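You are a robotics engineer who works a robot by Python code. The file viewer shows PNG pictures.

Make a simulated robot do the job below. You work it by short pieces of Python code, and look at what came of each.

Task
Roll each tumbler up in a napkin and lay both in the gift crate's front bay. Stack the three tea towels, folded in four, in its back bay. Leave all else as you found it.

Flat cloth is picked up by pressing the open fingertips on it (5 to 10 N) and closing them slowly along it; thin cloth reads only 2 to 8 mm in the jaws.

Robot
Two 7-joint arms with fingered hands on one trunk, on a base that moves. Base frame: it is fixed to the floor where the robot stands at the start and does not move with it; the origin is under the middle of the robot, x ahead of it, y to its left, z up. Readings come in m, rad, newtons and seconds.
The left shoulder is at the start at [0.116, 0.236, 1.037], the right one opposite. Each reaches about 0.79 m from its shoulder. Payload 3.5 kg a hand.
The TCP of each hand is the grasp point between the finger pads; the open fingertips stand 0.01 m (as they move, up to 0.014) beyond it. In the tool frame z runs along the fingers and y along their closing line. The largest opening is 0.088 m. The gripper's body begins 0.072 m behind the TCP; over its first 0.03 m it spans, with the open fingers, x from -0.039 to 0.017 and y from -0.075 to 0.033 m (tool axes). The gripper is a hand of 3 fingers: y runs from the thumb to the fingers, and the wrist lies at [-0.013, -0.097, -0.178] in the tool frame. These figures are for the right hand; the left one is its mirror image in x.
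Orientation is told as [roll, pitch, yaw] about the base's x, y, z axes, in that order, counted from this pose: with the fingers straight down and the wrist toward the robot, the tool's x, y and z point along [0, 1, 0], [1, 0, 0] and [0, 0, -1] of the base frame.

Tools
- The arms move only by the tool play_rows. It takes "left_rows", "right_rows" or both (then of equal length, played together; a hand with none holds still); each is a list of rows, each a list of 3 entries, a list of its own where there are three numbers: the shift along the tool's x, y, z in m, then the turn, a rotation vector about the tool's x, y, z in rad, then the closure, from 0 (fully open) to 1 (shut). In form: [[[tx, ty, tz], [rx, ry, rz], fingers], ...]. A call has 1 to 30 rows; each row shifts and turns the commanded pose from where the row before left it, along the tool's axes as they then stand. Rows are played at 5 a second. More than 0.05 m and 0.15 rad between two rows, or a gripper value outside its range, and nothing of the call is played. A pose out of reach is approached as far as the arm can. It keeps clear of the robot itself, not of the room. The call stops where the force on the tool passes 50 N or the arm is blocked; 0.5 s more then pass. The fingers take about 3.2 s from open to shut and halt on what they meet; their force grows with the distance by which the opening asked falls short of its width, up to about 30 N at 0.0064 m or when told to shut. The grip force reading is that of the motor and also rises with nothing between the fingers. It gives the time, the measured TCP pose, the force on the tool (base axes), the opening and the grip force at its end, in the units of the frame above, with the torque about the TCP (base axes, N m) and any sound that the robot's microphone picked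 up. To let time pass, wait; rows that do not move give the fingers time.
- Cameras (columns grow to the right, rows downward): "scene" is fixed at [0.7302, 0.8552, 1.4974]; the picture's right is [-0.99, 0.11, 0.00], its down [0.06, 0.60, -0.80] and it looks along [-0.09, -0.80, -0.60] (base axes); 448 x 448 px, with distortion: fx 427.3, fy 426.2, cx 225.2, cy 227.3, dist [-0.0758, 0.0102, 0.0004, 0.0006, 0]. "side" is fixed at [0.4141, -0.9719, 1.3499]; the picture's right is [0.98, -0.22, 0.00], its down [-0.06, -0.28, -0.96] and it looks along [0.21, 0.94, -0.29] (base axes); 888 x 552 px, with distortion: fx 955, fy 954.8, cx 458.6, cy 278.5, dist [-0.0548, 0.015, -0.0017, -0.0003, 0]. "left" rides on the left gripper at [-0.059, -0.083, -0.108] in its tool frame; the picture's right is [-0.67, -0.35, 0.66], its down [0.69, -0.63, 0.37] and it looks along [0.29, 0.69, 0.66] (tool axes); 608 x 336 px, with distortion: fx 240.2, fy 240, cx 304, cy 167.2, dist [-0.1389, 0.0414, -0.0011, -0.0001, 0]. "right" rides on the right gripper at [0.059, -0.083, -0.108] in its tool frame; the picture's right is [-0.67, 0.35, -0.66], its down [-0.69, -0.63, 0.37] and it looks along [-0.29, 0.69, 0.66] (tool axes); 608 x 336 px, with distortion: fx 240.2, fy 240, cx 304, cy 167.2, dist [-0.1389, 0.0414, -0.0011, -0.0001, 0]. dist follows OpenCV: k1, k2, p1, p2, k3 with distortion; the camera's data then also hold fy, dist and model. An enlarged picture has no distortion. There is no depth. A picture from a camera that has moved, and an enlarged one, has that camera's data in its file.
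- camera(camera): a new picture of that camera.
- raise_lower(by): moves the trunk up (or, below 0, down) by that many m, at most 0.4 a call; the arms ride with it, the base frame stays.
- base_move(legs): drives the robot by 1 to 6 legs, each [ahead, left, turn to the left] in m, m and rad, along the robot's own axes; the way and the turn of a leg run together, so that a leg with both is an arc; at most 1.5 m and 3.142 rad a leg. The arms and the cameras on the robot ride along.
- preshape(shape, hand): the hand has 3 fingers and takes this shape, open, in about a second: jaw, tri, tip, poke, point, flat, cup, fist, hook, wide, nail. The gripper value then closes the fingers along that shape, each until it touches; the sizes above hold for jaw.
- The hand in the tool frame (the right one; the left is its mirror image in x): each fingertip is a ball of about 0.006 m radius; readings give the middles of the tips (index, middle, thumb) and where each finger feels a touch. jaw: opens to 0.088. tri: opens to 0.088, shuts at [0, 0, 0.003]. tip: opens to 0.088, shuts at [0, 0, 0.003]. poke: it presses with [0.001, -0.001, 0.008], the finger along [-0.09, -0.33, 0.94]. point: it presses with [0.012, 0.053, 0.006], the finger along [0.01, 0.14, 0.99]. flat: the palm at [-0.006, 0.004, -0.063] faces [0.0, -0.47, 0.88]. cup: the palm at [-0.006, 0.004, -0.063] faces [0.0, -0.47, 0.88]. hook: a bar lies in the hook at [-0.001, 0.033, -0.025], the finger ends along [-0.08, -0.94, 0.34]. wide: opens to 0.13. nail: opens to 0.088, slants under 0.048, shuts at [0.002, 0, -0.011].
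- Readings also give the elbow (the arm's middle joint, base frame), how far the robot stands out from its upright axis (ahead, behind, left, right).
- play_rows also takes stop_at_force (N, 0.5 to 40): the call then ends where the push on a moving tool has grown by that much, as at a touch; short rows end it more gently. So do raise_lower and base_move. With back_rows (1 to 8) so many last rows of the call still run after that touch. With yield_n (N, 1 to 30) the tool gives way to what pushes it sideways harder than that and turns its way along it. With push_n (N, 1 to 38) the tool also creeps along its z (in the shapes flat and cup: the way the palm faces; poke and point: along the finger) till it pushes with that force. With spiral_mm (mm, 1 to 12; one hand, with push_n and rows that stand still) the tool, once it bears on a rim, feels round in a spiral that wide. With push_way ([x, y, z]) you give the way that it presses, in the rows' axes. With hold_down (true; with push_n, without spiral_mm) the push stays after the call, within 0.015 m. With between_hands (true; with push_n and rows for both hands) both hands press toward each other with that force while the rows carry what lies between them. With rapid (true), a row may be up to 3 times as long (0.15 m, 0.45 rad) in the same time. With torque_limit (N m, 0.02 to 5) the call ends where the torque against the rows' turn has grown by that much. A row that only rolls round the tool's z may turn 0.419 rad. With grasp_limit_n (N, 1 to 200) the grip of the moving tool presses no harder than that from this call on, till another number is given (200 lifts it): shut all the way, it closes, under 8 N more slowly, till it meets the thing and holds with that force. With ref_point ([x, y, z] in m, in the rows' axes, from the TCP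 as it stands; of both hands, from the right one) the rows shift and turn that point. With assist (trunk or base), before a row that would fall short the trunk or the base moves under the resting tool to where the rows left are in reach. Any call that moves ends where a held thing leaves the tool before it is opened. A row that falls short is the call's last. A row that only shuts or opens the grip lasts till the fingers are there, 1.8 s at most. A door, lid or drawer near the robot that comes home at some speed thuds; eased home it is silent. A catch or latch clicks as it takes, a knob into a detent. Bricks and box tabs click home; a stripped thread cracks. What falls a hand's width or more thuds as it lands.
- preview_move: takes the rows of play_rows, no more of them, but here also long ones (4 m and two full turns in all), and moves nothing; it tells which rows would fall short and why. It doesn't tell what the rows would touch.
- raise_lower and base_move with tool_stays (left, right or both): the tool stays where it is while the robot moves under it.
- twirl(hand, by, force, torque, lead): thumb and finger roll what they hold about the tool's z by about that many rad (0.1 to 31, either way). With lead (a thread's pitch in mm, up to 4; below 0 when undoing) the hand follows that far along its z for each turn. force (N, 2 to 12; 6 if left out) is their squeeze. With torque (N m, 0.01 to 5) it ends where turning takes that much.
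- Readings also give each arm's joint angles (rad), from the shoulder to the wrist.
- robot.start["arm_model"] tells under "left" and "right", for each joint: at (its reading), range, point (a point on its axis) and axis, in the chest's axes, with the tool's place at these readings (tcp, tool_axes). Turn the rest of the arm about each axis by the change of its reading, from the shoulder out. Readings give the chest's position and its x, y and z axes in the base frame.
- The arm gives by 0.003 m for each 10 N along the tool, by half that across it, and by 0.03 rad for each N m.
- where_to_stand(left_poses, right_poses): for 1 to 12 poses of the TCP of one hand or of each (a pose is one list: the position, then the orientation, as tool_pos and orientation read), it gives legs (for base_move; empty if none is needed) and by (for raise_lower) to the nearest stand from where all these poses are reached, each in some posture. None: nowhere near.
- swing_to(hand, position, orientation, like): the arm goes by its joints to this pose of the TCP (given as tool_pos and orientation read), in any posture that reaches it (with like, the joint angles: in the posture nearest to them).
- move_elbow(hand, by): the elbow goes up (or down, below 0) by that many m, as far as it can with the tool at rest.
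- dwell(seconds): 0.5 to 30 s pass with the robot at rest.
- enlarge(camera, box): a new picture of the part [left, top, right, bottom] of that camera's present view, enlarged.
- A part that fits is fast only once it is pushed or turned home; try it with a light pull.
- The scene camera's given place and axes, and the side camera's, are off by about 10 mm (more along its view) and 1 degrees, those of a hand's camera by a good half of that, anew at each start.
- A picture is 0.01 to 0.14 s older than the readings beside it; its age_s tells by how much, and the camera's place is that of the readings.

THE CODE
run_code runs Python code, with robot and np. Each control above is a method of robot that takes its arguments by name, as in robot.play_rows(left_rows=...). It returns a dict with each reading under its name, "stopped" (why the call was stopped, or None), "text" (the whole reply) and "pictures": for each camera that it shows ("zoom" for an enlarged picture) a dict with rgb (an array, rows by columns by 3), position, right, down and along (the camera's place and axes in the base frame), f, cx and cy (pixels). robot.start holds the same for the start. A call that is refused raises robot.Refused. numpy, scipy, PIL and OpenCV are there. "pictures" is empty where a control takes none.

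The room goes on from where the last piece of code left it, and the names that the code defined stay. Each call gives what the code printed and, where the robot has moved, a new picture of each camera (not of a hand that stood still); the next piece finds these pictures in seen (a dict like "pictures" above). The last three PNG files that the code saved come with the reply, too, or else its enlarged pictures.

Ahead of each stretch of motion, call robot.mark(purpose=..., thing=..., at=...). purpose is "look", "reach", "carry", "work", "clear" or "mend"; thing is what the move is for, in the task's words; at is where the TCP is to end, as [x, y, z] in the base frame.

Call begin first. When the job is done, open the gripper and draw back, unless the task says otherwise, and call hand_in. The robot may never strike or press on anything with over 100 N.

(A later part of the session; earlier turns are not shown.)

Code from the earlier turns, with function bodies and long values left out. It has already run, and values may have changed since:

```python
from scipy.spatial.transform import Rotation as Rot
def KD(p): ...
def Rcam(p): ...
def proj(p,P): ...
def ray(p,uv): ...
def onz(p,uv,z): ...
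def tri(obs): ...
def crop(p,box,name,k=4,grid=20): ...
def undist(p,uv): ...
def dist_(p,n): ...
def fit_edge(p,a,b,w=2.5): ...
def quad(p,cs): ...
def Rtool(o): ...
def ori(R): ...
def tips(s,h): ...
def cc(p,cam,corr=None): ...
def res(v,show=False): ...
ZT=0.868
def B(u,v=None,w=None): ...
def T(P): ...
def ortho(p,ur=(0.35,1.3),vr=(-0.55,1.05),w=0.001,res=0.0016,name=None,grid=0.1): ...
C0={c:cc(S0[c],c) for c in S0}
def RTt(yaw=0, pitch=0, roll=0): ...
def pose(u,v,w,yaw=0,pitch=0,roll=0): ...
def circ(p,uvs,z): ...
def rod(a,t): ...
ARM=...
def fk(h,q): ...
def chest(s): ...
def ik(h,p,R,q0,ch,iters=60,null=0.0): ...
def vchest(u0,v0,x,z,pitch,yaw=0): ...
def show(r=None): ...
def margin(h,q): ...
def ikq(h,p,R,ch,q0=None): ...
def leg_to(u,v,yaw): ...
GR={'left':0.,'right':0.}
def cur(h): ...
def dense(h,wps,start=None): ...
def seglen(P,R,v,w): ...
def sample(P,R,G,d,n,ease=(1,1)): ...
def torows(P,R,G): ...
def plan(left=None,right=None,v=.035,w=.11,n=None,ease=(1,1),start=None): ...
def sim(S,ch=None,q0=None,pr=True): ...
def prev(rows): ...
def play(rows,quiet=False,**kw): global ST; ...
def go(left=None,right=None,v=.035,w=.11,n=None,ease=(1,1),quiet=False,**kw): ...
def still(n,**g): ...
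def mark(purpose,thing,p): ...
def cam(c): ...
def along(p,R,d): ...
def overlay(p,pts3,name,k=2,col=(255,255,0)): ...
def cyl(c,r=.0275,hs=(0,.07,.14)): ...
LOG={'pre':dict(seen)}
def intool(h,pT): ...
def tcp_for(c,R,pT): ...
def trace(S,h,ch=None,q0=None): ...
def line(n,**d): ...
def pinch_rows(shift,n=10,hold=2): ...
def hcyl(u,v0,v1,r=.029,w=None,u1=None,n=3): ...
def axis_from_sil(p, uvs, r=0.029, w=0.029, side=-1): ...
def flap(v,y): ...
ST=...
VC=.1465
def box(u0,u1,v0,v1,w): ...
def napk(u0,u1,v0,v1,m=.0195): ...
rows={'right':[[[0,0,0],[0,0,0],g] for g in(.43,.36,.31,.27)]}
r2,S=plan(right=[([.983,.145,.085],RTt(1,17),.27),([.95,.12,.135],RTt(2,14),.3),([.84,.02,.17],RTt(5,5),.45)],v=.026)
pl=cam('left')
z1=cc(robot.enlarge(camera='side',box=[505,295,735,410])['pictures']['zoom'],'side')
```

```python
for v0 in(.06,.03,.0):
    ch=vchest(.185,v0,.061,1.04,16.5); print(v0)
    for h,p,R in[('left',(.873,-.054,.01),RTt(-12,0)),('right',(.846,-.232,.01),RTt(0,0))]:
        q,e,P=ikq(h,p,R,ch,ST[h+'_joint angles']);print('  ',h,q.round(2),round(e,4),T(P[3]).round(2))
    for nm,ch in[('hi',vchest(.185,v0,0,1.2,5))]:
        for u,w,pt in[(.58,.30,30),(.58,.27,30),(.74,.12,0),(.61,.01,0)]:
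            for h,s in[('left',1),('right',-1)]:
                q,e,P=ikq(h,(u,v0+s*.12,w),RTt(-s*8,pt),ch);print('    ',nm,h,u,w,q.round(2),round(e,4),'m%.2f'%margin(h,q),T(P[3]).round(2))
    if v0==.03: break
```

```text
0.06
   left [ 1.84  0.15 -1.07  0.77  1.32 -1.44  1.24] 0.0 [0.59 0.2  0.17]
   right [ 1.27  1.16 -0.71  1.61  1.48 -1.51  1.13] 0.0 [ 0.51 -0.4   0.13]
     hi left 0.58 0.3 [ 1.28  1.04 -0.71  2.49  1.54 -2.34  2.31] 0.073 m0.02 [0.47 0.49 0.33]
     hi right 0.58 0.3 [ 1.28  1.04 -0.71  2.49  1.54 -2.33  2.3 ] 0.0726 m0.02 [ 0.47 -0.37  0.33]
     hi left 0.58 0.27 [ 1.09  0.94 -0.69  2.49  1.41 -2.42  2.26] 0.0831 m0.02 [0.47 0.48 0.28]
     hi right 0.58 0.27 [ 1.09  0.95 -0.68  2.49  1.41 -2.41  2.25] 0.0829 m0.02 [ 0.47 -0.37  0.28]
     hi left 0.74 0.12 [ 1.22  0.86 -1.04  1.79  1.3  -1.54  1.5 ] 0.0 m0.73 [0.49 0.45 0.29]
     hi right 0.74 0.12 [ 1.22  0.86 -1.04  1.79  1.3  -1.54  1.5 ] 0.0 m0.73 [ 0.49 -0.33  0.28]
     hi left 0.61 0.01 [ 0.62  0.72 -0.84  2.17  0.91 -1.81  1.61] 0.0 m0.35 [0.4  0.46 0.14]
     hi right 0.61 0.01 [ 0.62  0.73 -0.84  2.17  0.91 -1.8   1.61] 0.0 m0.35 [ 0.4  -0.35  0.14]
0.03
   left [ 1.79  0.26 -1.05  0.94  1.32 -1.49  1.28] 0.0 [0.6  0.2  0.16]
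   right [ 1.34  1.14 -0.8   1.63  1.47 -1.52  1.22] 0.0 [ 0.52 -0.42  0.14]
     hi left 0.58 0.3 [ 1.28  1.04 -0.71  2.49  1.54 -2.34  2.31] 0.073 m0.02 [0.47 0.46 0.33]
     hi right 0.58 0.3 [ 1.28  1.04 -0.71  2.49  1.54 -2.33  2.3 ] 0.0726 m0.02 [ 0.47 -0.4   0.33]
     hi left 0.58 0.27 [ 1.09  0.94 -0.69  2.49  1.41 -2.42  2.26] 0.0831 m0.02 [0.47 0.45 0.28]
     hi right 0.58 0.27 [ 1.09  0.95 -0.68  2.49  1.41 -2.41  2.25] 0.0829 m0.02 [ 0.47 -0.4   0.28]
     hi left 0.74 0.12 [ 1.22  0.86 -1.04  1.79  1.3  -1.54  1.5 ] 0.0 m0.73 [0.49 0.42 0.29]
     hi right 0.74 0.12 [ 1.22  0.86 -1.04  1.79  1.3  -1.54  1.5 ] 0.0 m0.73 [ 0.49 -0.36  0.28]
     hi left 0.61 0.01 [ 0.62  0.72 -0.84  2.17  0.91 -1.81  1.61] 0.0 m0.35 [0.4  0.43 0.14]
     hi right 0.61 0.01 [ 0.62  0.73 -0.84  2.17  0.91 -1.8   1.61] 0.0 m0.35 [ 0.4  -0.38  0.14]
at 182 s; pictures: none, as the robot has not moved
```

```python
mark('reach','pink tea towel',[.846,-.232,.012])
ST=robot.base_move(legs=[leg_to(.188,.03,0)]); show()
RaL=RTt(-12,0);RaR=RTt(0,0)
aL=np.array([.873,-.055,.03]);aR=np.array([.846,-.232,.03])
L=[([.83,.12,.16],RTt(-6,3),.52),([.85,-.045,.115],RTt(-12,0),.6),(aL,RaL,.6)]
Rr=[([.835,-.185,.13],RTt(2,2),.52),([.843,-.229,.08],RaR,.6),(aR,RaR,.6)]
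rows,S=plan(left=L,right=Rr,v=.032);sim(S);prev(rows)
play(rows)
pl=cam('left');pr_=cam('right')
def tipmarks(h,w=.001):
    t=T(tips(ST,h)); a=np.linspace(0,2*np.pi,16); return np.concatenate([np.c_[x[0]+.005*np.cos(a),x[1]+.005*np.sin(a),np.full(16,w)] for x in t])
overlay(pl,tipmarks('left'),'a.png');overlay(pr_,tipmarks('right'),'b.png')
```

```text
t 183.8 stopped: None
left T [0.843  0.3105 0.1907] z [ 0.09 -0.   -1.  ] y [ 1.   -0.    0.09] F [-1.4 -0.7  0.4] w 0.0481 ff 0.0 q [ 1.61  1.2  -0.64  1.54  1.75 -1.86  1.21] elb [0.53 0.47 0.21]
right T [ 0.8425 -0.1097  0.1698] z [ 0.09  0.   -1.  ] y [0.99 0.08 0.09] F [0.  0.3 0.7] w 0.0499 ff 0.0 q [ 1.53  0.58 -0.28  1.56  1.52 -2.4   1.46] elb [ 0.6  -0.28  0.13]
base [0.1917 0.0283] -0.1 chest [0.2493 0.0288 0.1725] pitch 16.4 [-0.127, 0.328]
left n 16 err 0.000 margin 0.69 low elbow [0.61 0.21 0.18] low wrist 0.211 q [ 1.83  0.29 -1.09  0.96  1.39 -1.51  1.31]
right n 16 err 0.000 margin 0.53 low elbow [ 0.53 -0.41  0.12] low wrist 0.211 q [ 1.26  1.05 -0.59  1.64  1.48 -1.71  1.22]
preview: every row is in reach
left fingertips at the last pose, as now bent (base frame): [[0.856, 0.289, 0.895], [0.854, 0.303, 0.895], [0.796, 0.282, 0.894]]
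right fingertips at the last pose, as now bent (base frame): [[0.896, 0.13, 0.895], [0.901, 0.117, 0.894], [0.841, 0.102, 0.895]]
STOPPED stopped in row 15 (right hand): the arm was blocked (forearm on something outside); the commanded pose is now the measured one
t 187.0 stopped: stopped in row 15 (right hand): the arm was blocked (forearm on something outside); the commanded pose is now the measured one
left T [ 0.8527 -0.0486  0.104 ] z [-0.    0.01 -1.  ] y [ 0.98 -0.2  -0.  ] F [-1.3  0.3  0.2] w 0.0354 ff 0.0 q [ 1.9   0.33 -0.96  1.05  1.48 -1.75  1.38] elb [0.61 0.21 0.2 ]
right T [ 0.8427 -0.2315  0.0766] z [ 0. -0. -1.] y [ 1. -0.  0.] F [-0.3  0.3  1.2] w 0.0357 ff 0.0 q [ 1.21  0.73 -0.13  1.62  1.43 -2.23  1.23] elb [ 0.55 -0.35  0.07]
base [0.1917 0.0285] -0.1 chest [0.2484 0.028  0.1731] pitch 16.4 [-0.128, 0.327]
left joints allow a turn about the tool's z of : [1.047, -0.698]
right joints allow a turn about the tool's z of : [1.92, -1.745]
the right forearm leant on something, up to 39 N : 
hardest press of base, trunk or arm so far : 37 N
stops so far : 1
stopped in row 15 (right hand) : the arm was blocked (forearm on something outside); the commanded pose is now the measured one
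at 187 s; hardest press of base, trunk or arm so far: 37 N; pictures: scene, right, left, side, a.png, b.png
```

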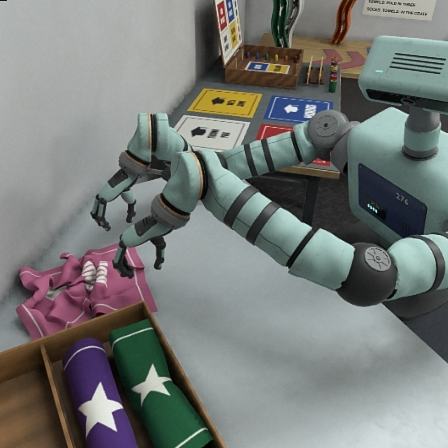

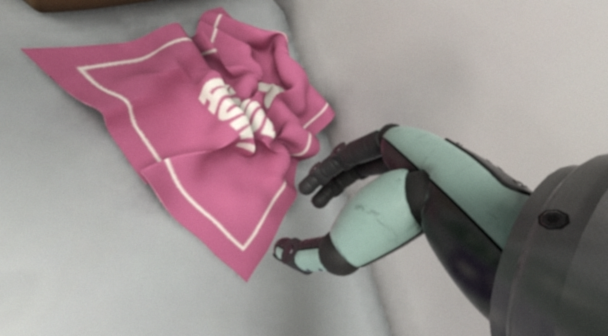

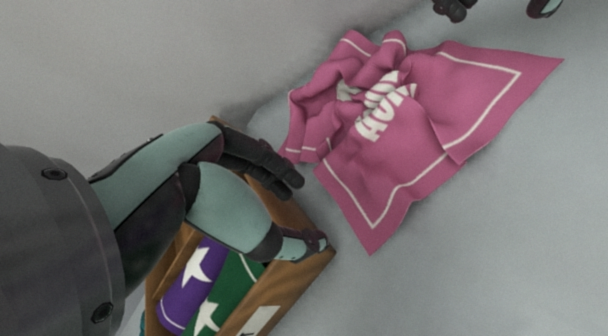

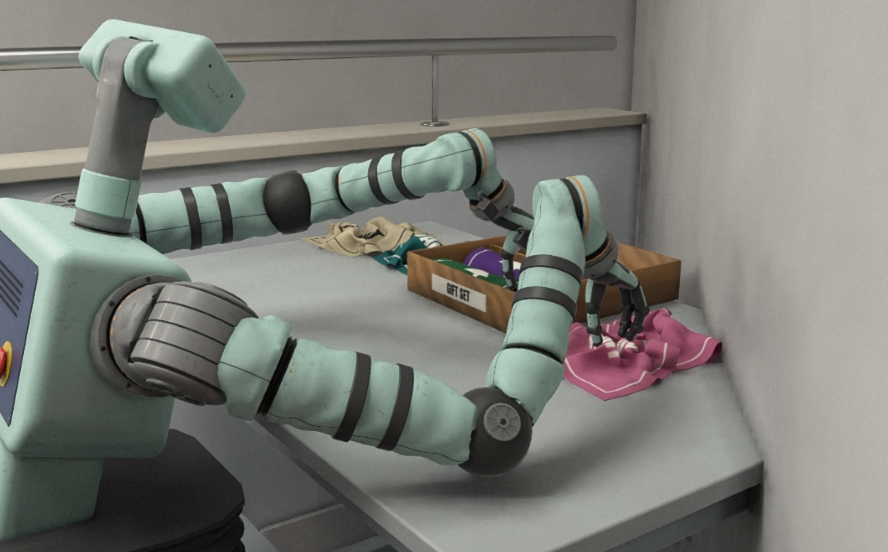

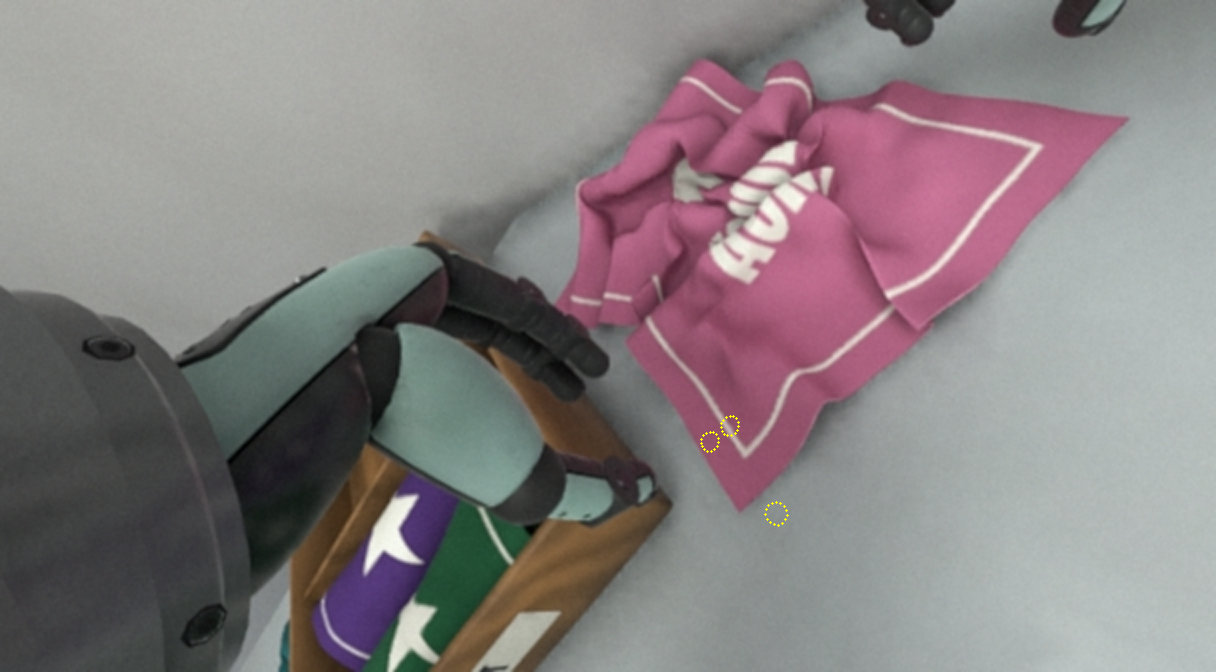

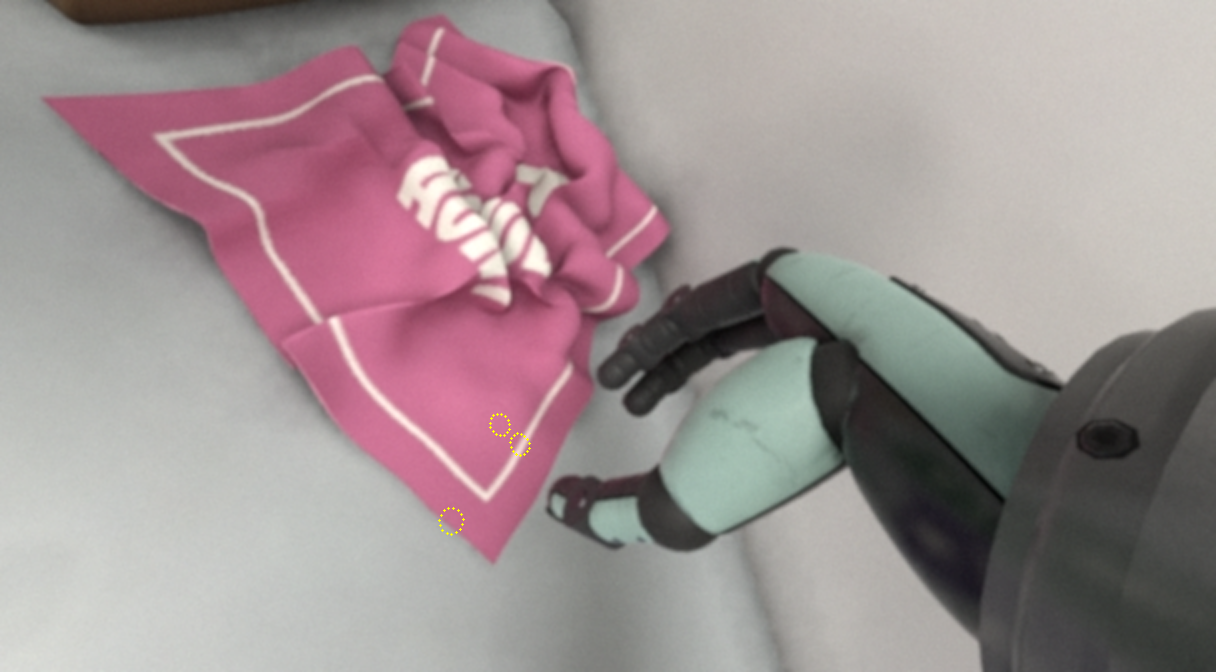

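```python
qs=np.array([1.53,0.58,-0.28,1.56,1.52,-2.4,1.46]);qe=np.array(ST['right_joint angles'])
def ik2(h,p,R,q0,ch,iters=6,rw=.25,W=None):
    cp,cR=ch; pt=cR.T@(p-cp); Rt=cR.T@R; q=np.array(q0,float); rng=ARM[h]['rng']; W=np.ones(7) if W is None else W
    for it in range(iters):
        x,Rx,P,A=fk(h,q)
        e=np.r_[pt-x,rw*Rot.from_matrix(Rt@Rx.T).as_rotvec()]
        J=np.r_[np.cross(A,x-P).T,rw*A.T]
        dq=(W[:,None]*J.T)@np.linalg.solve((J*W)@J.T+2e-5*np.eye(6),e)
        n=np.abs(dq).max()
        if n>.3: dq*=.3/n
        q=np.clip(q+dq,rng[:,0]+.02,rng[:,1]-.02)
    x,Rx,P,A=fk(h,q); e=np.r_[pt-x,rw*Rot.from_matrix(Rt@Rx.T).as_rotvec()]
    return q,np.linalg.norm(e),cp+P@cR.T
for h,q in[('right',qs),('left',np.array([1.61,1.2,-0.64,1.54,1.75,-1.86,1.21]))]:
    for p,r in list(zip(*S[h][:2]))[:13]:
        q,e,J=ik2(h,p,r,q,chest(ST))
    print(h,T(p),q.round(2),T(J[3]),'| true',T(ST[h+'_tool_pos']),np.round(ST[h+'_joint angles'],2),T(ST[h+'_elbow']))
mark('mend','pink tea towel',T(ST['right_tool_pos']))
ST=robot.move_elbow(hand='right',by=.15);show()
```

```text
right [ 0.8427 -0.2284  0.0832] [ 1.23  0.71 -0.12  1.61  1.45 -2.28  1.24] [ 0.5568 -0.3414  0.068 ] | true [ 0.8427 -0.2315  0.0766] [ 1.21  0.73 -0.13  1.62  1.43 -2.23  1.23] [ 0.5519 -0.3462  0.066 ]
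left [ 0.8486 -0.0429  0.1185] [ 1.9   0.36 -0.93  1.09  1.51 -1.79  1.4 ] [0.6077 0.2201 0.2083] | true [ 0.8527 -0.0486  0.104 ] [ 1.9   0.33 -0.96  1.05  1.48 -1.75  1.38] [0.6063 0.2136 0.204 ]
t 188.5 stopped: None
left T [ 0.853  -0.0496  0.105 ] z [-0.    0.01 -1.  ] y [ 0.98 -0.2  -0.  ] F [-0.7 -0.3  0.7] w 0.0354 ff 0.1 q [ 1.9   0.33 -0.95  1.05  1.48 -1.75  1.38] elb [0.61 0.21 0.2 ]
right T [ 0.8434 -0.2319  0.0765] z [ 0. -0. -1.] y [ 1. -0.  0.] F [ 0.4 -0.3  0.6] w 0.036 ff 0.0 q [ 1.64  1.25 -1.07  1.64  1.65 -1.48  1.25] elb [ 0.52 -0.42  0.21]
base [0.1917 0.0285] -0.1 chest [0.249  0.0267 0.1735] pitch 16.4 [-0.128, 0.327]
the right forearm leant on something, up to 12 N : 
hardest press of base, trunk or arm so far : 37 N
stops so far : 1
at 189 s; hardest press of base, trunk or arm so far: 37 N; pictures: scene, side
```

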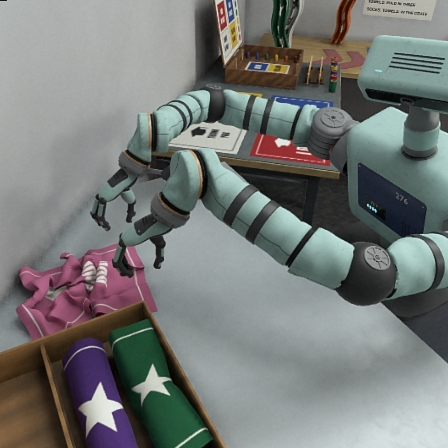

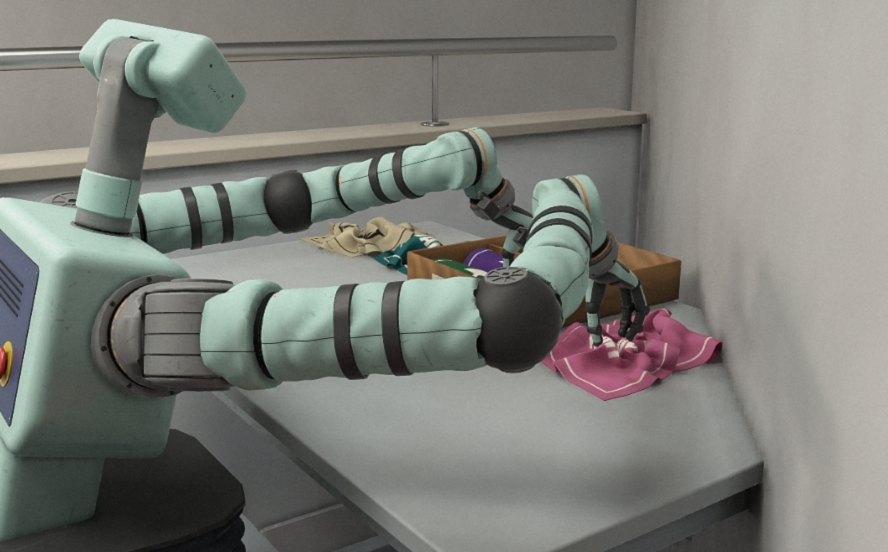

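```python
def sim(S,ch=None,q0=None,pr=True,full=False):
    out={};ok=True
    for h,(P,R,G) in S.items():
        q=np.array((q0 or {}).get(h,ST[h+'_joint angles'])); c=ch or chest(ST); E=[];M=[];EL=[];WR=[];Q=[]
        for p,r in zip(P,R):
            q,e,J=ik2(h,p,r,q,c,iters=8); E.append(e);M.append(margin(h,q));EL.append(T(J[3]));WR.append(T(J[5]));Q.append(q)
            if full: print('  ',T(p).round(3),q.round(2),round(e,3),T(J[3]).round(2))
        EL=np.array(EL);Q=np.array(Q);out[h]=q
        low=EL[np.argmin(EL[:,2])]
        bad=((EL[:,2]<.10)&(EL[:,0]>.36)).any() or max(E)>.004
        ok&=not bad
        if pr or bad: print(h,'BAD' if bad else 'ok','n',len(P)-1,'err %.3f'%max(E),'margin %.2f'%min(M),'min|j6| %.2f'%np.abs(Q[:,5]).min(),'low elbow',low.round(2),'q',q.round(2))
    sim.ok=ok
    return out
def go(left=None,right=None,v=.035,w=.11,n=None,ease=(1,1),quiet=False,**kw):
    rows,S=plan(left,right,v,w,n,ease); sim(S,pr=not quiet)
    if not sim.ok: raise RuntimeError('path rejected')
    return play(rows,quiet,**kw)
GR['left']=GR['right']=.6
aL=np.array([.873,-.056,.0115]);aR=np.array([.847,-.232,.0115])
mark('reach','pink tea towel',aR)
go(left=[(aL+[-.004,0,.04],RaL),(aL,RaL)],right=[(aR+[0,0,.03],RaR),(aR,RaR)],v=.02)
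play(still(6,left=.6,right=.6),push_n=8)
for h in GR: print(h,T(tips(ST,h)))
```

```text
left ok n 7 err 0.000 margin 0.67 min|j6| 1.52 low elbow [0.61 0.2  0.16] q [ 1.76  0.27 -1.02  0.97  1.3  -1.52  1.3 ]
right ok n 7 err 0.000 margin 0.86 min|j6| 1.35 low elbow [ 0.52 -0.42  0.18] q [ 1.52  1.22 -1.1   1.65  1.51 -1.35  1.25]
t 191.0 stopped: None
left T [ 0.8733 -0.0541  0.0112] z [-0. -0. -1.] y [ 0.98 -0.2  -0.  ] F [-2.6 -0.8  1.8] w 0.0354 ff 0.0 q [ 1.76  0.27 -1.01  0.97  1.29 -1.52  1.29] elb [0.6  0.21 0.15]
right T [ 0.8482 -0.2305  0.0121] z [ 0. -0. -1.] y [ 1. -0.  0.] F [ 0.6 -0.8  1.7] w 0.036 ff 0.1 q [ 1.51  1.22 -1.09  1.65  1.49 -1.36  1.25] elb [ 0.52 -0.42  0.18]
base [0.1917 0.0285] -0.1 chest [0.2487 0.0267 0.1736] pitch 16.4 [-0.128, 0.327]
left joints allow a turn about the tool's z of : [1.047, -0.698]
right joints allow a turn about the tool's z of : [1.92, -1.745]
hardest press of base, trunk or arm so far : 37 N
stops so far : 1
t 192.7 stopped: None
left T [ 0.8726 -0.0535  0.0108] z [ 0. -0. -1.] y [ 0.98 -0.2   0.  ] F [-2.  -0.9  9. ] w 0.0357 ff 0.0 q [ 1.76  0.26 -1.01  0.96  1.28 -1.52  1.29] elb [0.6  0.21 0.15]
right T [ 0.8472 -0.23    0.0109] z [ 0. -0. -1.] y [ 1. -0.  0.] F [ 1.1 -0.2  8.3] w 0.0348 ff 0.1 q [ 1.51  1.21 -1.09  1.64  1.49 -1.35  1.25] elb [ 0.52 -0.42  0.18]
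base [0.1917 0.0285] -0.1 chest [0.2467 0.0271 0.1737] pitch 16.2 [-0.128, 0.327]
left_mean force : [-1.35, -1.79, 7.45]
right_mean force : [1.12, -0.3, 6.47]
left joints allow a turn about the tool's z of : [1.047, -0.698]
right joints allow a turn about the tool's z of : [1.92, -1.745]
hardest press of base, trunk or arm so far : 37 N
stops so far : 1
left [[ 0.8946 -0.0637  0.0075]
 [ 0.8977 -0.0491  0.0079]
 [ 0.8492 -0.0493  0.0085]]
right [[ 0.8706 -0.2248  0.008 ]
 [ 0.8711 -0.2386  0.0082]
 [ 0.8232 -0.2296  0.0077]]
at 193 s; hardest press of base, trunk or arm so far: 37 N; pictures: scene, right, left, side
```

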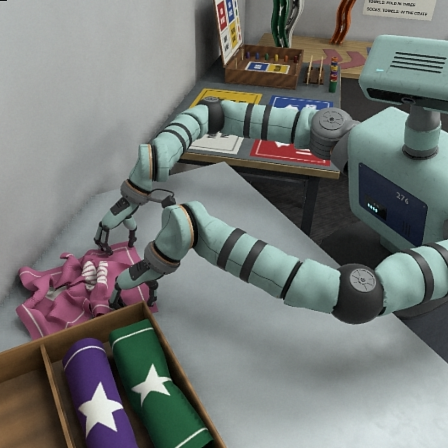

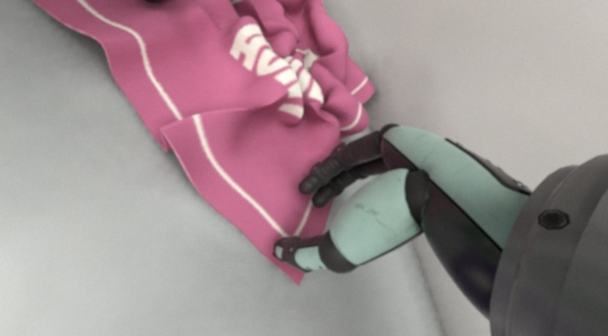

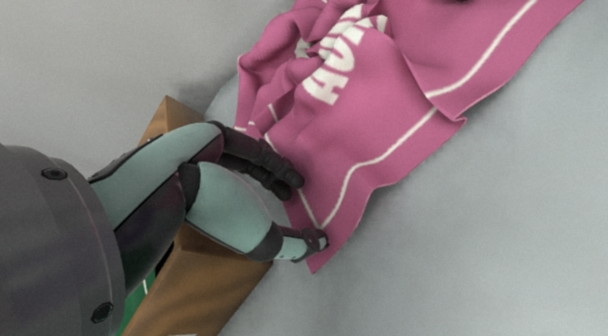

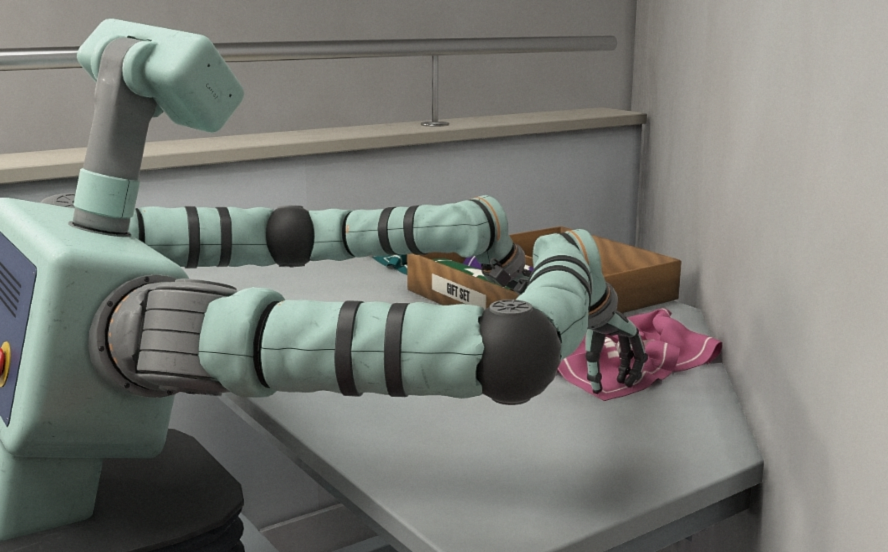

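```python
mark('work','pink tea towel',aR)
play(pinch_rows({'left':0.,'right':0.},n=10),push_n=8.5,grasp_limit_n=200);
for h in GR: print(h,ST[h+'_fingertips'])
robot.enlarge(camera='left',box=[220,120,440,300]);
robot.enlarge(camera='right',box=[170,120,390,300]);
```

```text
STOPPED stopped in row 10 (left hand): the held thing left the tool; the commanded pose is now the measured one
t 197.5 stopped: stopped in row 10 (left hand): the held thing left the tool; the commanded pose is now the measured one
left T [ 0.8729 -0.0534  0.0096] z [ 0.  0. -1.] y [ 0.98 -0.2   0.  ] F [-2.4  1.   6.2] w 0.0 ff 0.1 q [ 1.75  0.26 -1.01  0.96  1.28 -1.52  1.29] elb [0.6  0.21 0.15]
right T [ 0.8484 -0.2303  0.0099] z [ 0.01  0.   -1.  ] y [ 1.   -0.    0.01] F [0.3 0.3 2.9] w 0.0052 ff 30.2 q [ 1.5   1.21 -1.08  1.65  1.48 -1.34  1.25] elb [ 0.52 -0.42  0.18]
base [0.1917 0.0285] -0.1 chest [0.2478 0.0268 0.1735] pitch 16.3 [-0.128, 0.327]
left_mean force : [-1.62, -0.71, 7.9]
right_mean force : [1.0, -0.01, 8.17]
left joints allow a turn about the tool's z of : [1.047, -0.698]
right joints allow a turn about the tool's z of : [1.92, -1.745]
hardest press of base, trunk or arm so far : 37 N
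stops so far : 1
stopped in row 10 (left hand) : the held thing left the tool; the commanded pose is now the measured one
left [[-0.0048, 0.0016, 0.0014], [0.0088, 0.0023, 0.0027], [0.0008, 0.0083, -0.0019]]
right [[0.0054, 0.0073, 0.0018], [-0.0096, 0.0083, 0.0017], [0.0008, -0.0035, 0.0013]]
at 198 s; hardest press of base, trunk or arm so far: 37 N; pictures: scene, right, left, side, 215_zoom.png, 216_zoom.png
```

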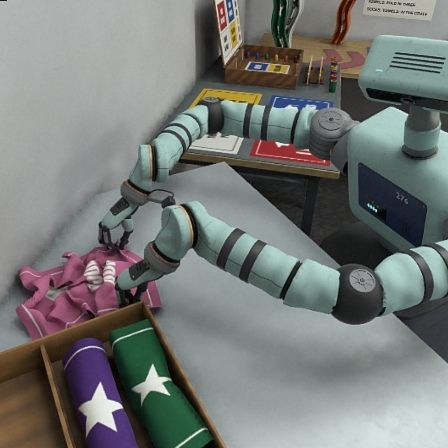

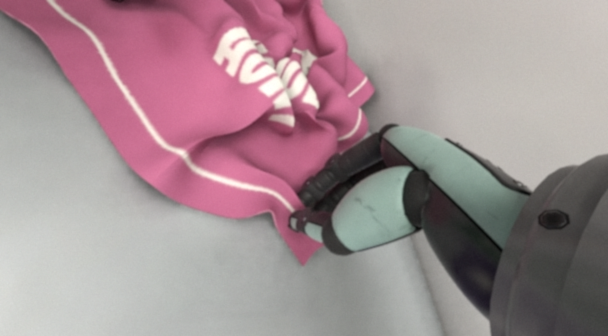

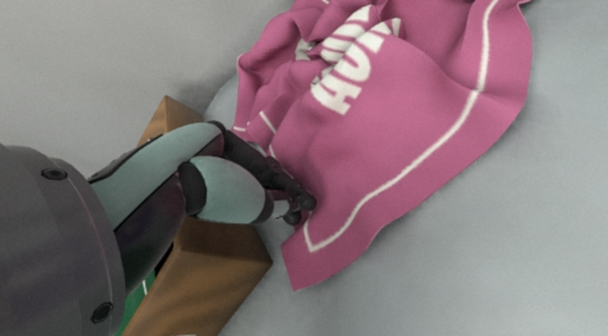

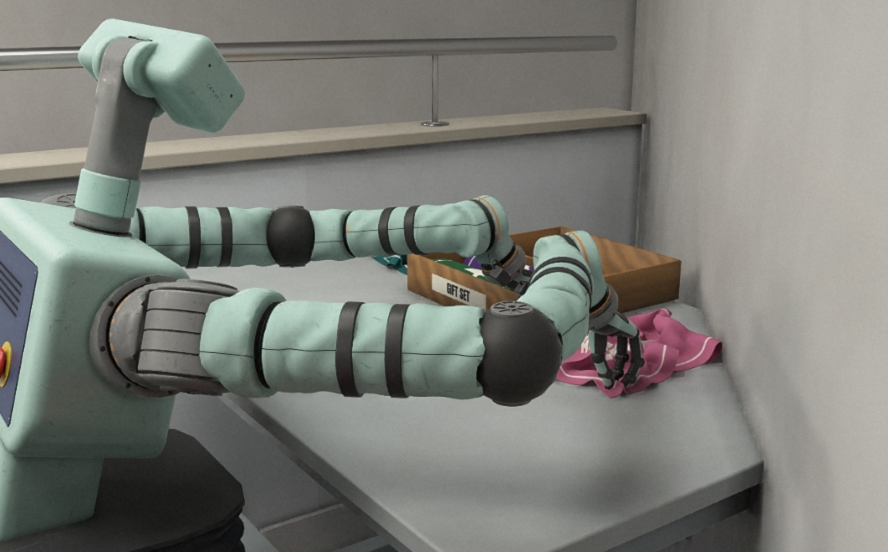

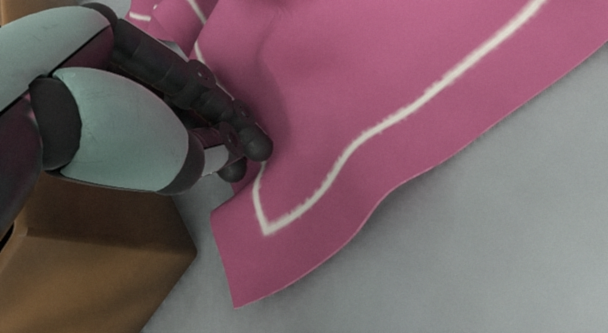

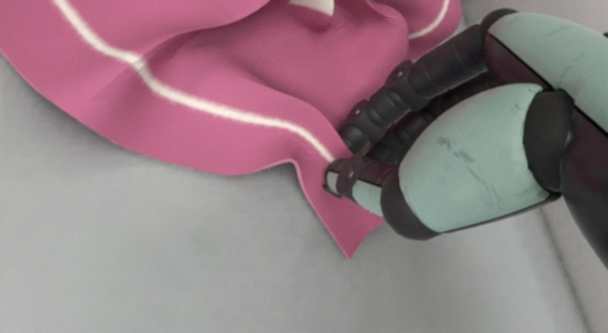

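```python
pl=cc(seen['left'],'left');zl=cc(robot.enlarge(camera='left',box=[220,120,440,300])['pictures']['zoom'],'left')
print(T(onz(zl,[(236,308),(212,210),(268,233),(340,248)],ZT+.002)))
mark('mend','pink tea towel',[.853,-.052,.02])
GR['left']=1.
go(left=[([.871,-.053,.022],RaL,.9),([.856,-.054,.02],RTt(-12,1),.56)],n=7);
pl=cam('left');overlay(pl,tipmarks('left'),'a.png')
```

```text
[[ 0.8403 -0.0127  0.002 ]
 [ 0.8766 -0.024   0.002 ]
 [ 0.8488 -0.0389  0.002 ]
 [ 0.8252 -0.056   0.002 ]]
left ok n 7 err 0.000 margin 0.67 min|j6| 1.53 low elbow [0.6  0.21 0.15] q [ 1.74  0.31 -1.01  1.11  1.3  -1.6   1.39]
t 201.8 stopped: None
left T [ 0.8557 -0.054   0.0178] z [ 0.02 -0.01 -1.  ] y [ 0.98 -0.2   0.02] F [1.3 0.6 1.4] w 0.0287 ff 0.1 q [ 1.74  0.31 -1.01  1.11  1.29 -1.6   1.4 ] elb [0.61 0.22 0.15]
right T [ 0.8486 -0.2303  0.0101] z [ 0.01  0.   -1.  ] y [ 1.   -0.    0.01] F [0.2 0.3 5. ] w 0.0035 ff 29.8 q [ 1.5   1.22 -1.08  1.65  1.48 -1.35  1.25] elb [ 0.52 -0.42  0.18]
base [0.1917 0.0285] -0.1 chest [0.2484 0.0269 0.1736] pitch 16.3 [-0.128, 0.327]
left joints allow a turn about the tool's z of : [1.222, -0.873]
hardest press of base, trunk or arm so far : 37 N
stops so far : 1
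at 202 s; hardest press of base, trunk or arm so far: 37 N; pictures: scene, left, side, a.png
```

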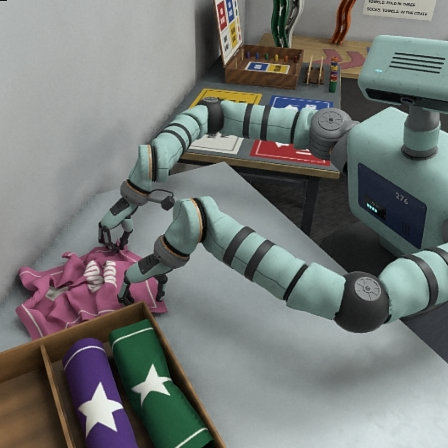

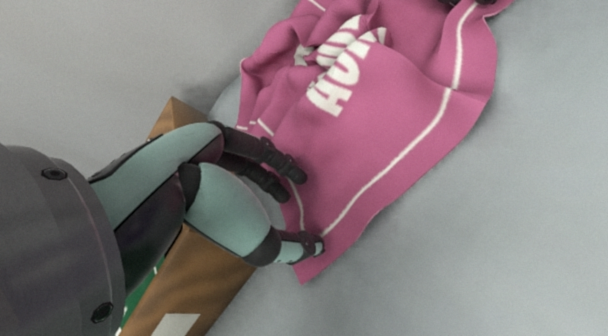

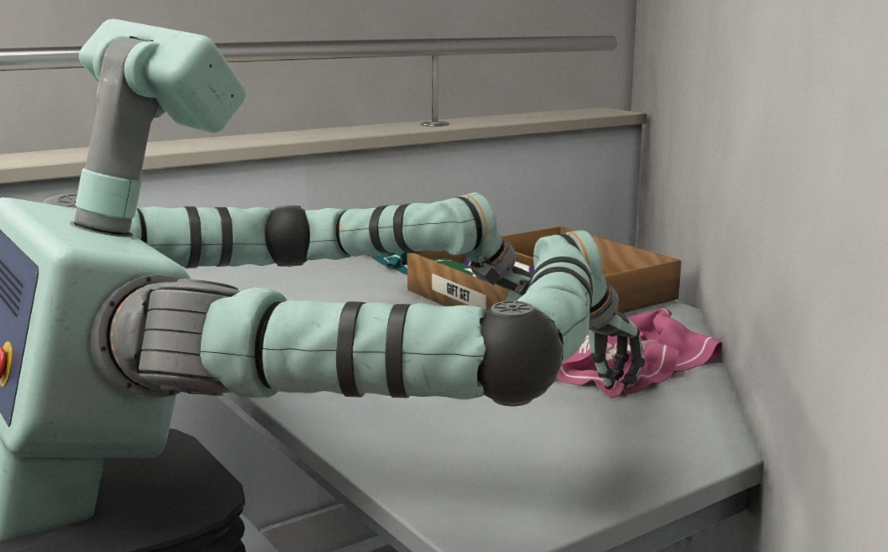

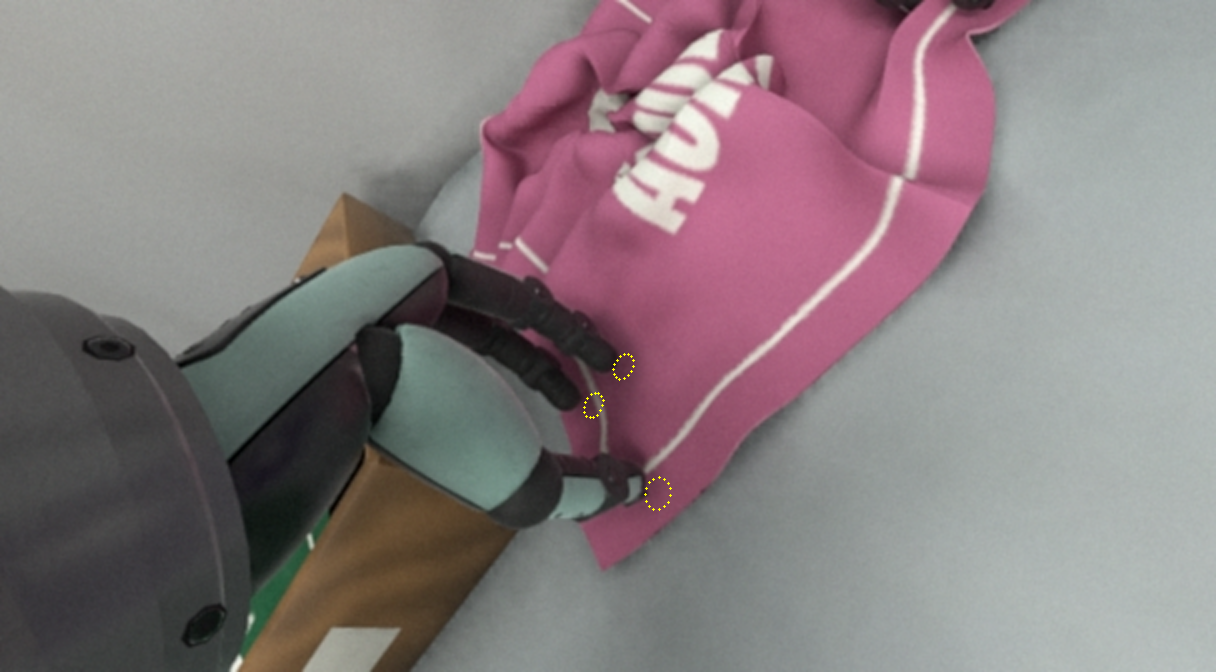

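```python
mark('mend','pink tea towel',[.858,-.052,.01])
rows,S=plan(left=[([.858,-.052,.0112],RTt(-12,1),.56)],n=3,ease=(0,0))
rows['left']+=still(6,left=.56)['left']
play(rows,push_n=9.5,quiet=True);print(T(tips(ST,'left')),ST.get('left_touch'),ST['left_wrist_torque'],ST['left_mean force'])
play(still(6,left=.8),push_n=9.5);print(T(tips(ST,'left')),ST['left_fingertips'])
robot.enlarge(camera='left',box=[220,120,440,300]);
```

```text
[[ 0.8808 -0.0617  0.0073]
 [ 0.8849 -0.0486  0.0074]
 [ 0.8313 -0.0463  0.0084]] None [0.01, 0.11, 0.33] [-1.96, -0.6, 9.71]
t 207.9 stopped: None
left T [ 0.8577 -0.0522  0.0106] z [ 0.02 -0.   -1.  ] y [ 0.98 -0.21  0.02] F [-0.3  0.6 14. ] w 0.0186 ff 0.1 q [ 1.72  0.3  -1.01  1.09  1.27 -1.57  1.36] elb [0.6  0.22 0.15]
right T [ 0.8482 -0.2303  0.0101] z [ 0.01  0.   -1.  ] y [ 1.   -0.    0.01] F [0.8 0.1 4.2] w 0.0035 ff 30.4 q [ 1.5   1.21 -1.08  1.64  1.48 -1.34  1.25] elb [ 0.52 -0.42  0.18]
base [0.1917 0.0285] -0.1 chest [0.2469 0.0271 0.1738] pitch 16.2 [-0.128, 0.327]
left_mean force : [-1.17, -0.09, 9.39]
right_mean force : [0.41, 0.18, 4.28]
left joints allow a turn about the tool's z of : [1.222, -0.873]
hardest press of base, trunk or arm so far : 37 N
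stops so far : 1
[[ 0.8726 -0.0602  0.0088]
 [ 0.8742 -0.0464  0.0081]
 [ 0.8443 -0.0495  0.0082]] [[-0.0046, 0.0163, 0.0021], [0.0092, 0.0148, 0.0028], [-0.0002, -0.0137, 0.0022]]
at 208 s; hardest press of base, trunk or arm so far: 37 N; pictures: scene, left, side, 224_zoom.png
```

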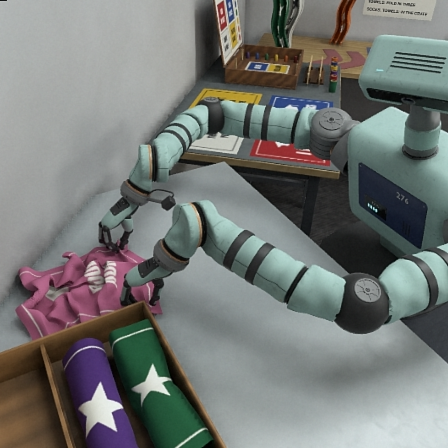

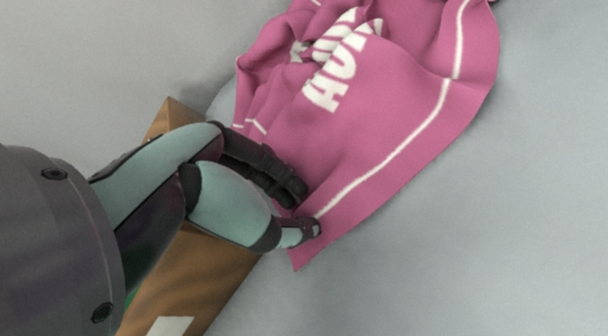

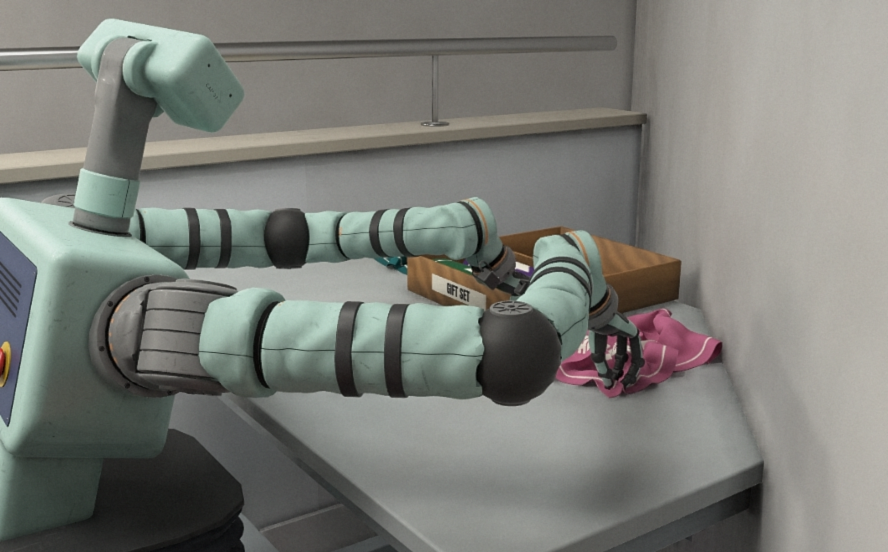

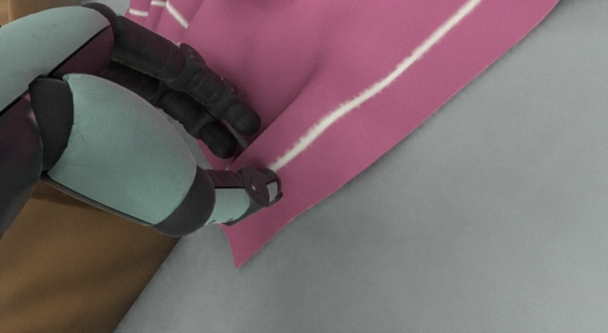

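```python
play(pinch_rows({'left':0.},n=5),push_n=9.5);print(ST['left_fingertips'])
robot.enlarge(camera='left',box=[220,120,440,300]);
```

```text
t 210.6 stopped: None
left T [ 0.8578 -0.0524  0.0099] z [ 0.02 -0.   -1.  ] y [ 0.98 -0.21  0.02] F [-5.9  2.8 10.3] w 0.0035 ff 30.7 q [ 1.72  0.3  -1.01  1.09  1.27 -1.57  1.36] elb [0.6  0.22 0.15]
right T [ 0.848  -0.2302  0.0102] z [ 0.01  0.   -1.  ] y [ 1.   -0.    0.01] F [1.2 0.  3.6] w 0.0035 ff 30.0 q [ 1.5   1.21 -1.08  1.64  1.48 -1.34  1.25] elb [ 0.52 -0.42  0.18]
base [0.1917 0.0285] -0.1 chest [0.2467 0.0271 0.1738] pitch 16.2 [-0.128, 0.327]
left_mean force : [-0.42, 0.04, 8.75]
right_mean force : [0.55, 0.43, 3.75]
left joints allow a turn about the tool's z of : [1.222, -0.873]
hardest press of base, trunk or arm so far : 37 N
stops so far : 1
[[-0.0048, 0.006, 0.0018], [0.0089, 0.0075, 0.0021], [-0.0007, -0.004, 0.0013]]
at 211 s; hardest press of base, trunk or arm so far: 37 N; pictures: scene, left, side, 227_zoom.png
```

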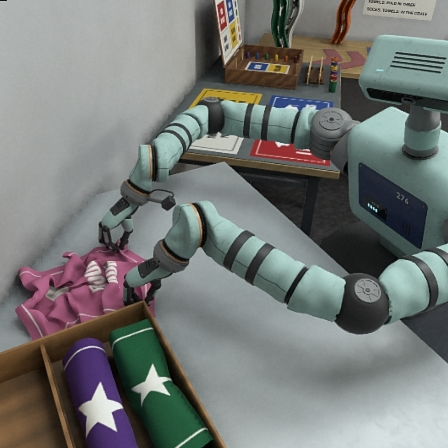

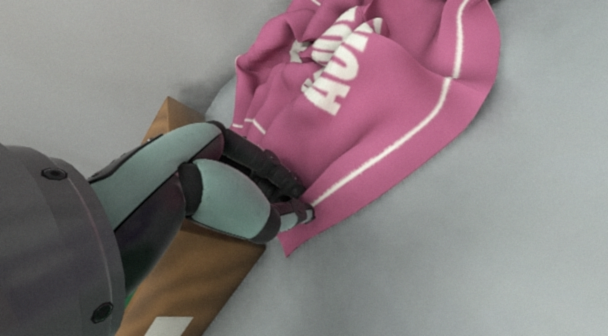

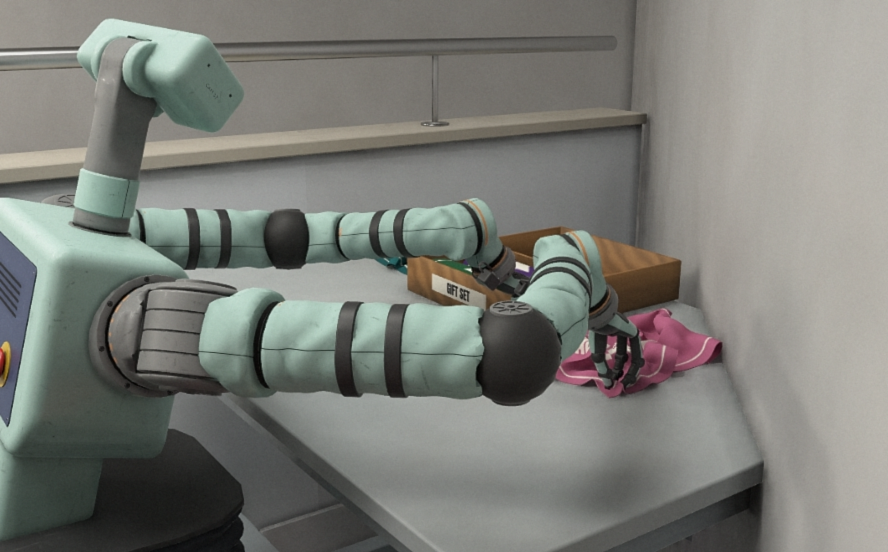

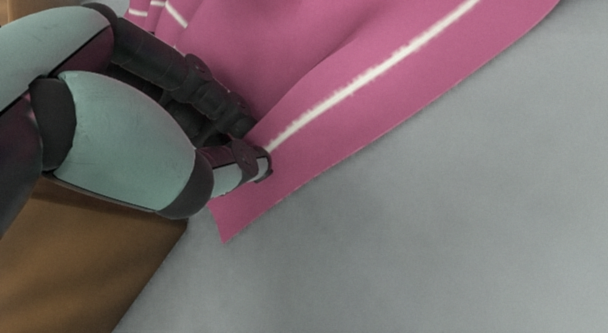

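```python
L=[([.84,-.05,.07],RTt(-11,3)),([.76,-.015,.2],RTt(-9,10)),([.68,.11,.305],RTt(-6,15))]
Rr=[([.835,-.235,.07],RTt(1,3)),([.76,-.21,.2],RTt(3,10)),([.68,-.09,.305],RTt(6,15))]
rows,S=plan(left=L,right=Rr,v=.025);sim(S);prev(rows)
if sim.ok:
    mark('carry','pink tea towel',[.68,-.09,.305]); play(rows)
```

```text
left ok n 18 err 0.000 margin 0.54 min|j6| 1.57 low elbow [0.6  0.22 0.15] q [ 2.15  1.04 -0.83  1.97  2.15 -2.28  2.07]
right ok n 18 err 0.000 margin 0.48 min|j6| 1.35 low elbow [ 0.52 -0.42  0.18] q [ 2.27  1.23 -1.03  2.01  2.11 -2.    1.86]
preview: every row is in reach
left fingertips at the last pose, as now bent (base frame): [[0.591, 0.361, 1.168], [0.588, 0.372, 1.168], [0.581, 0.362, 1.166]]
right fingertips at the last pose, as now bent (base frame): [[0.666, 0.19, 1.17], [0.675, 0.175, 1.171], [0.659, 0.181, 1.169]]
t 215.9 stopped: None
left T [0.6801 0.1104 0.3006] z [ 0.26 -0.03 -0.97] y [ 0.96 -0.1   0.26] F [-1.6  0.7 -1. ] w 0.002 ff 29.9 q [ 2.16  1.05 -0.85  1.98  2.14 -2.26  2.07] elb [0.54 0.4  0.32]
right T [ 0.6811 -0.0892  0.3029] z [ 0.26  0.03 -0.97] y [0.96 0.1  0.26] F [-0.3 -0.6  0.3] w 0.0035 ff 30.2 q [ 2.27  1.23 -1.03  2.02  2.1  -2.    1.87] elb [ 0.5  -0.38  0.34]
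base [0.1917 0.0285] -0.1 chest [0.248  0.0278 0.1735] pitch 16.3 [-0.128, 0.327]
left joints allow a turn about the tool's z of : [1.745, -1.047]
right joints allow a turn about the tool's z of : [1.222, -1.745]
hardest press of base, trunk or arm so far : 37 N
stops so far : 1
at 216 s; hardest press of base, trunk or arm so far: 37 N; pictures: scene, right, left, side
```

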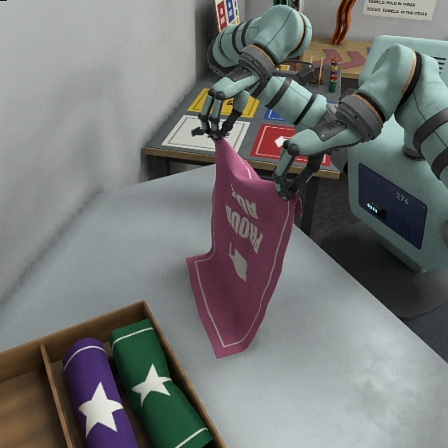

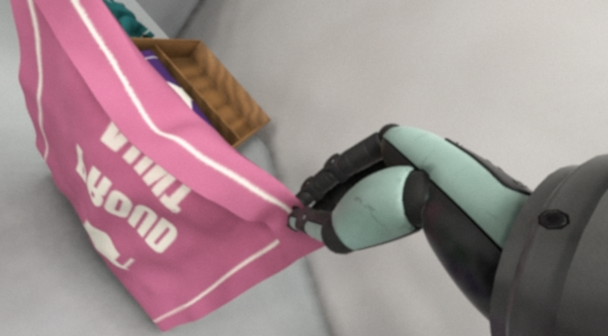

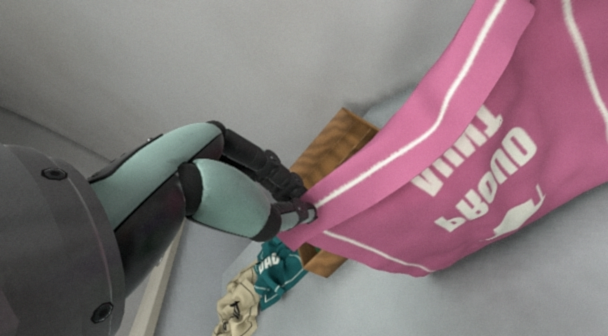

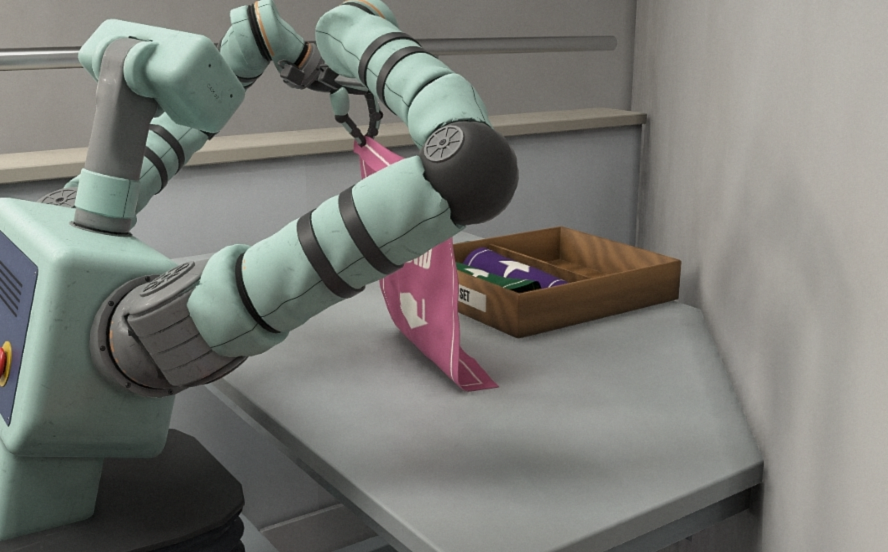

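```python
zc=cc(robot.enlarge(camera='scene',box=[140,120,380,370])['pictures']['zoom'],'scene')
zd=cc(robot.enlarge(camera='side',box=[350,230,560,410])['pictures']['zoom'],'side')
sc=cam('scene');sd=cam('side')
print(T(onz(sc,[(185.5,258),(217.5,358.5)],ZT+.002)),T(onz(sd,[(500,387),(467,391.5)],ZT+.002)))
print(T(tips(ST,'left')),T(tips(ST,'right')))
```

```text
[[ 0.7301 -0.1404  0.002 ]
 [ 0.7911  0.1161  0.002 ]] [[ 0.7311 -0.1438  0.002 ]
 [ 0.6867 -0.1314  0.002 ]]
[[0.6852 0.1053 0.3002]
 [0.6864 0.1151 0.3   ]
 [0.6754 0.1081 0.2993]] [[ 0.688  -0.0839  0.3022]
 [ 0.6903 -0.0985  0.3024]
 [ 0.678  -0.0888  0.3007]]
at 220 s; hardest press of base, trunk or arm so far: 37 N; pictures: 232_zoom.png, 233_zoom.png
```

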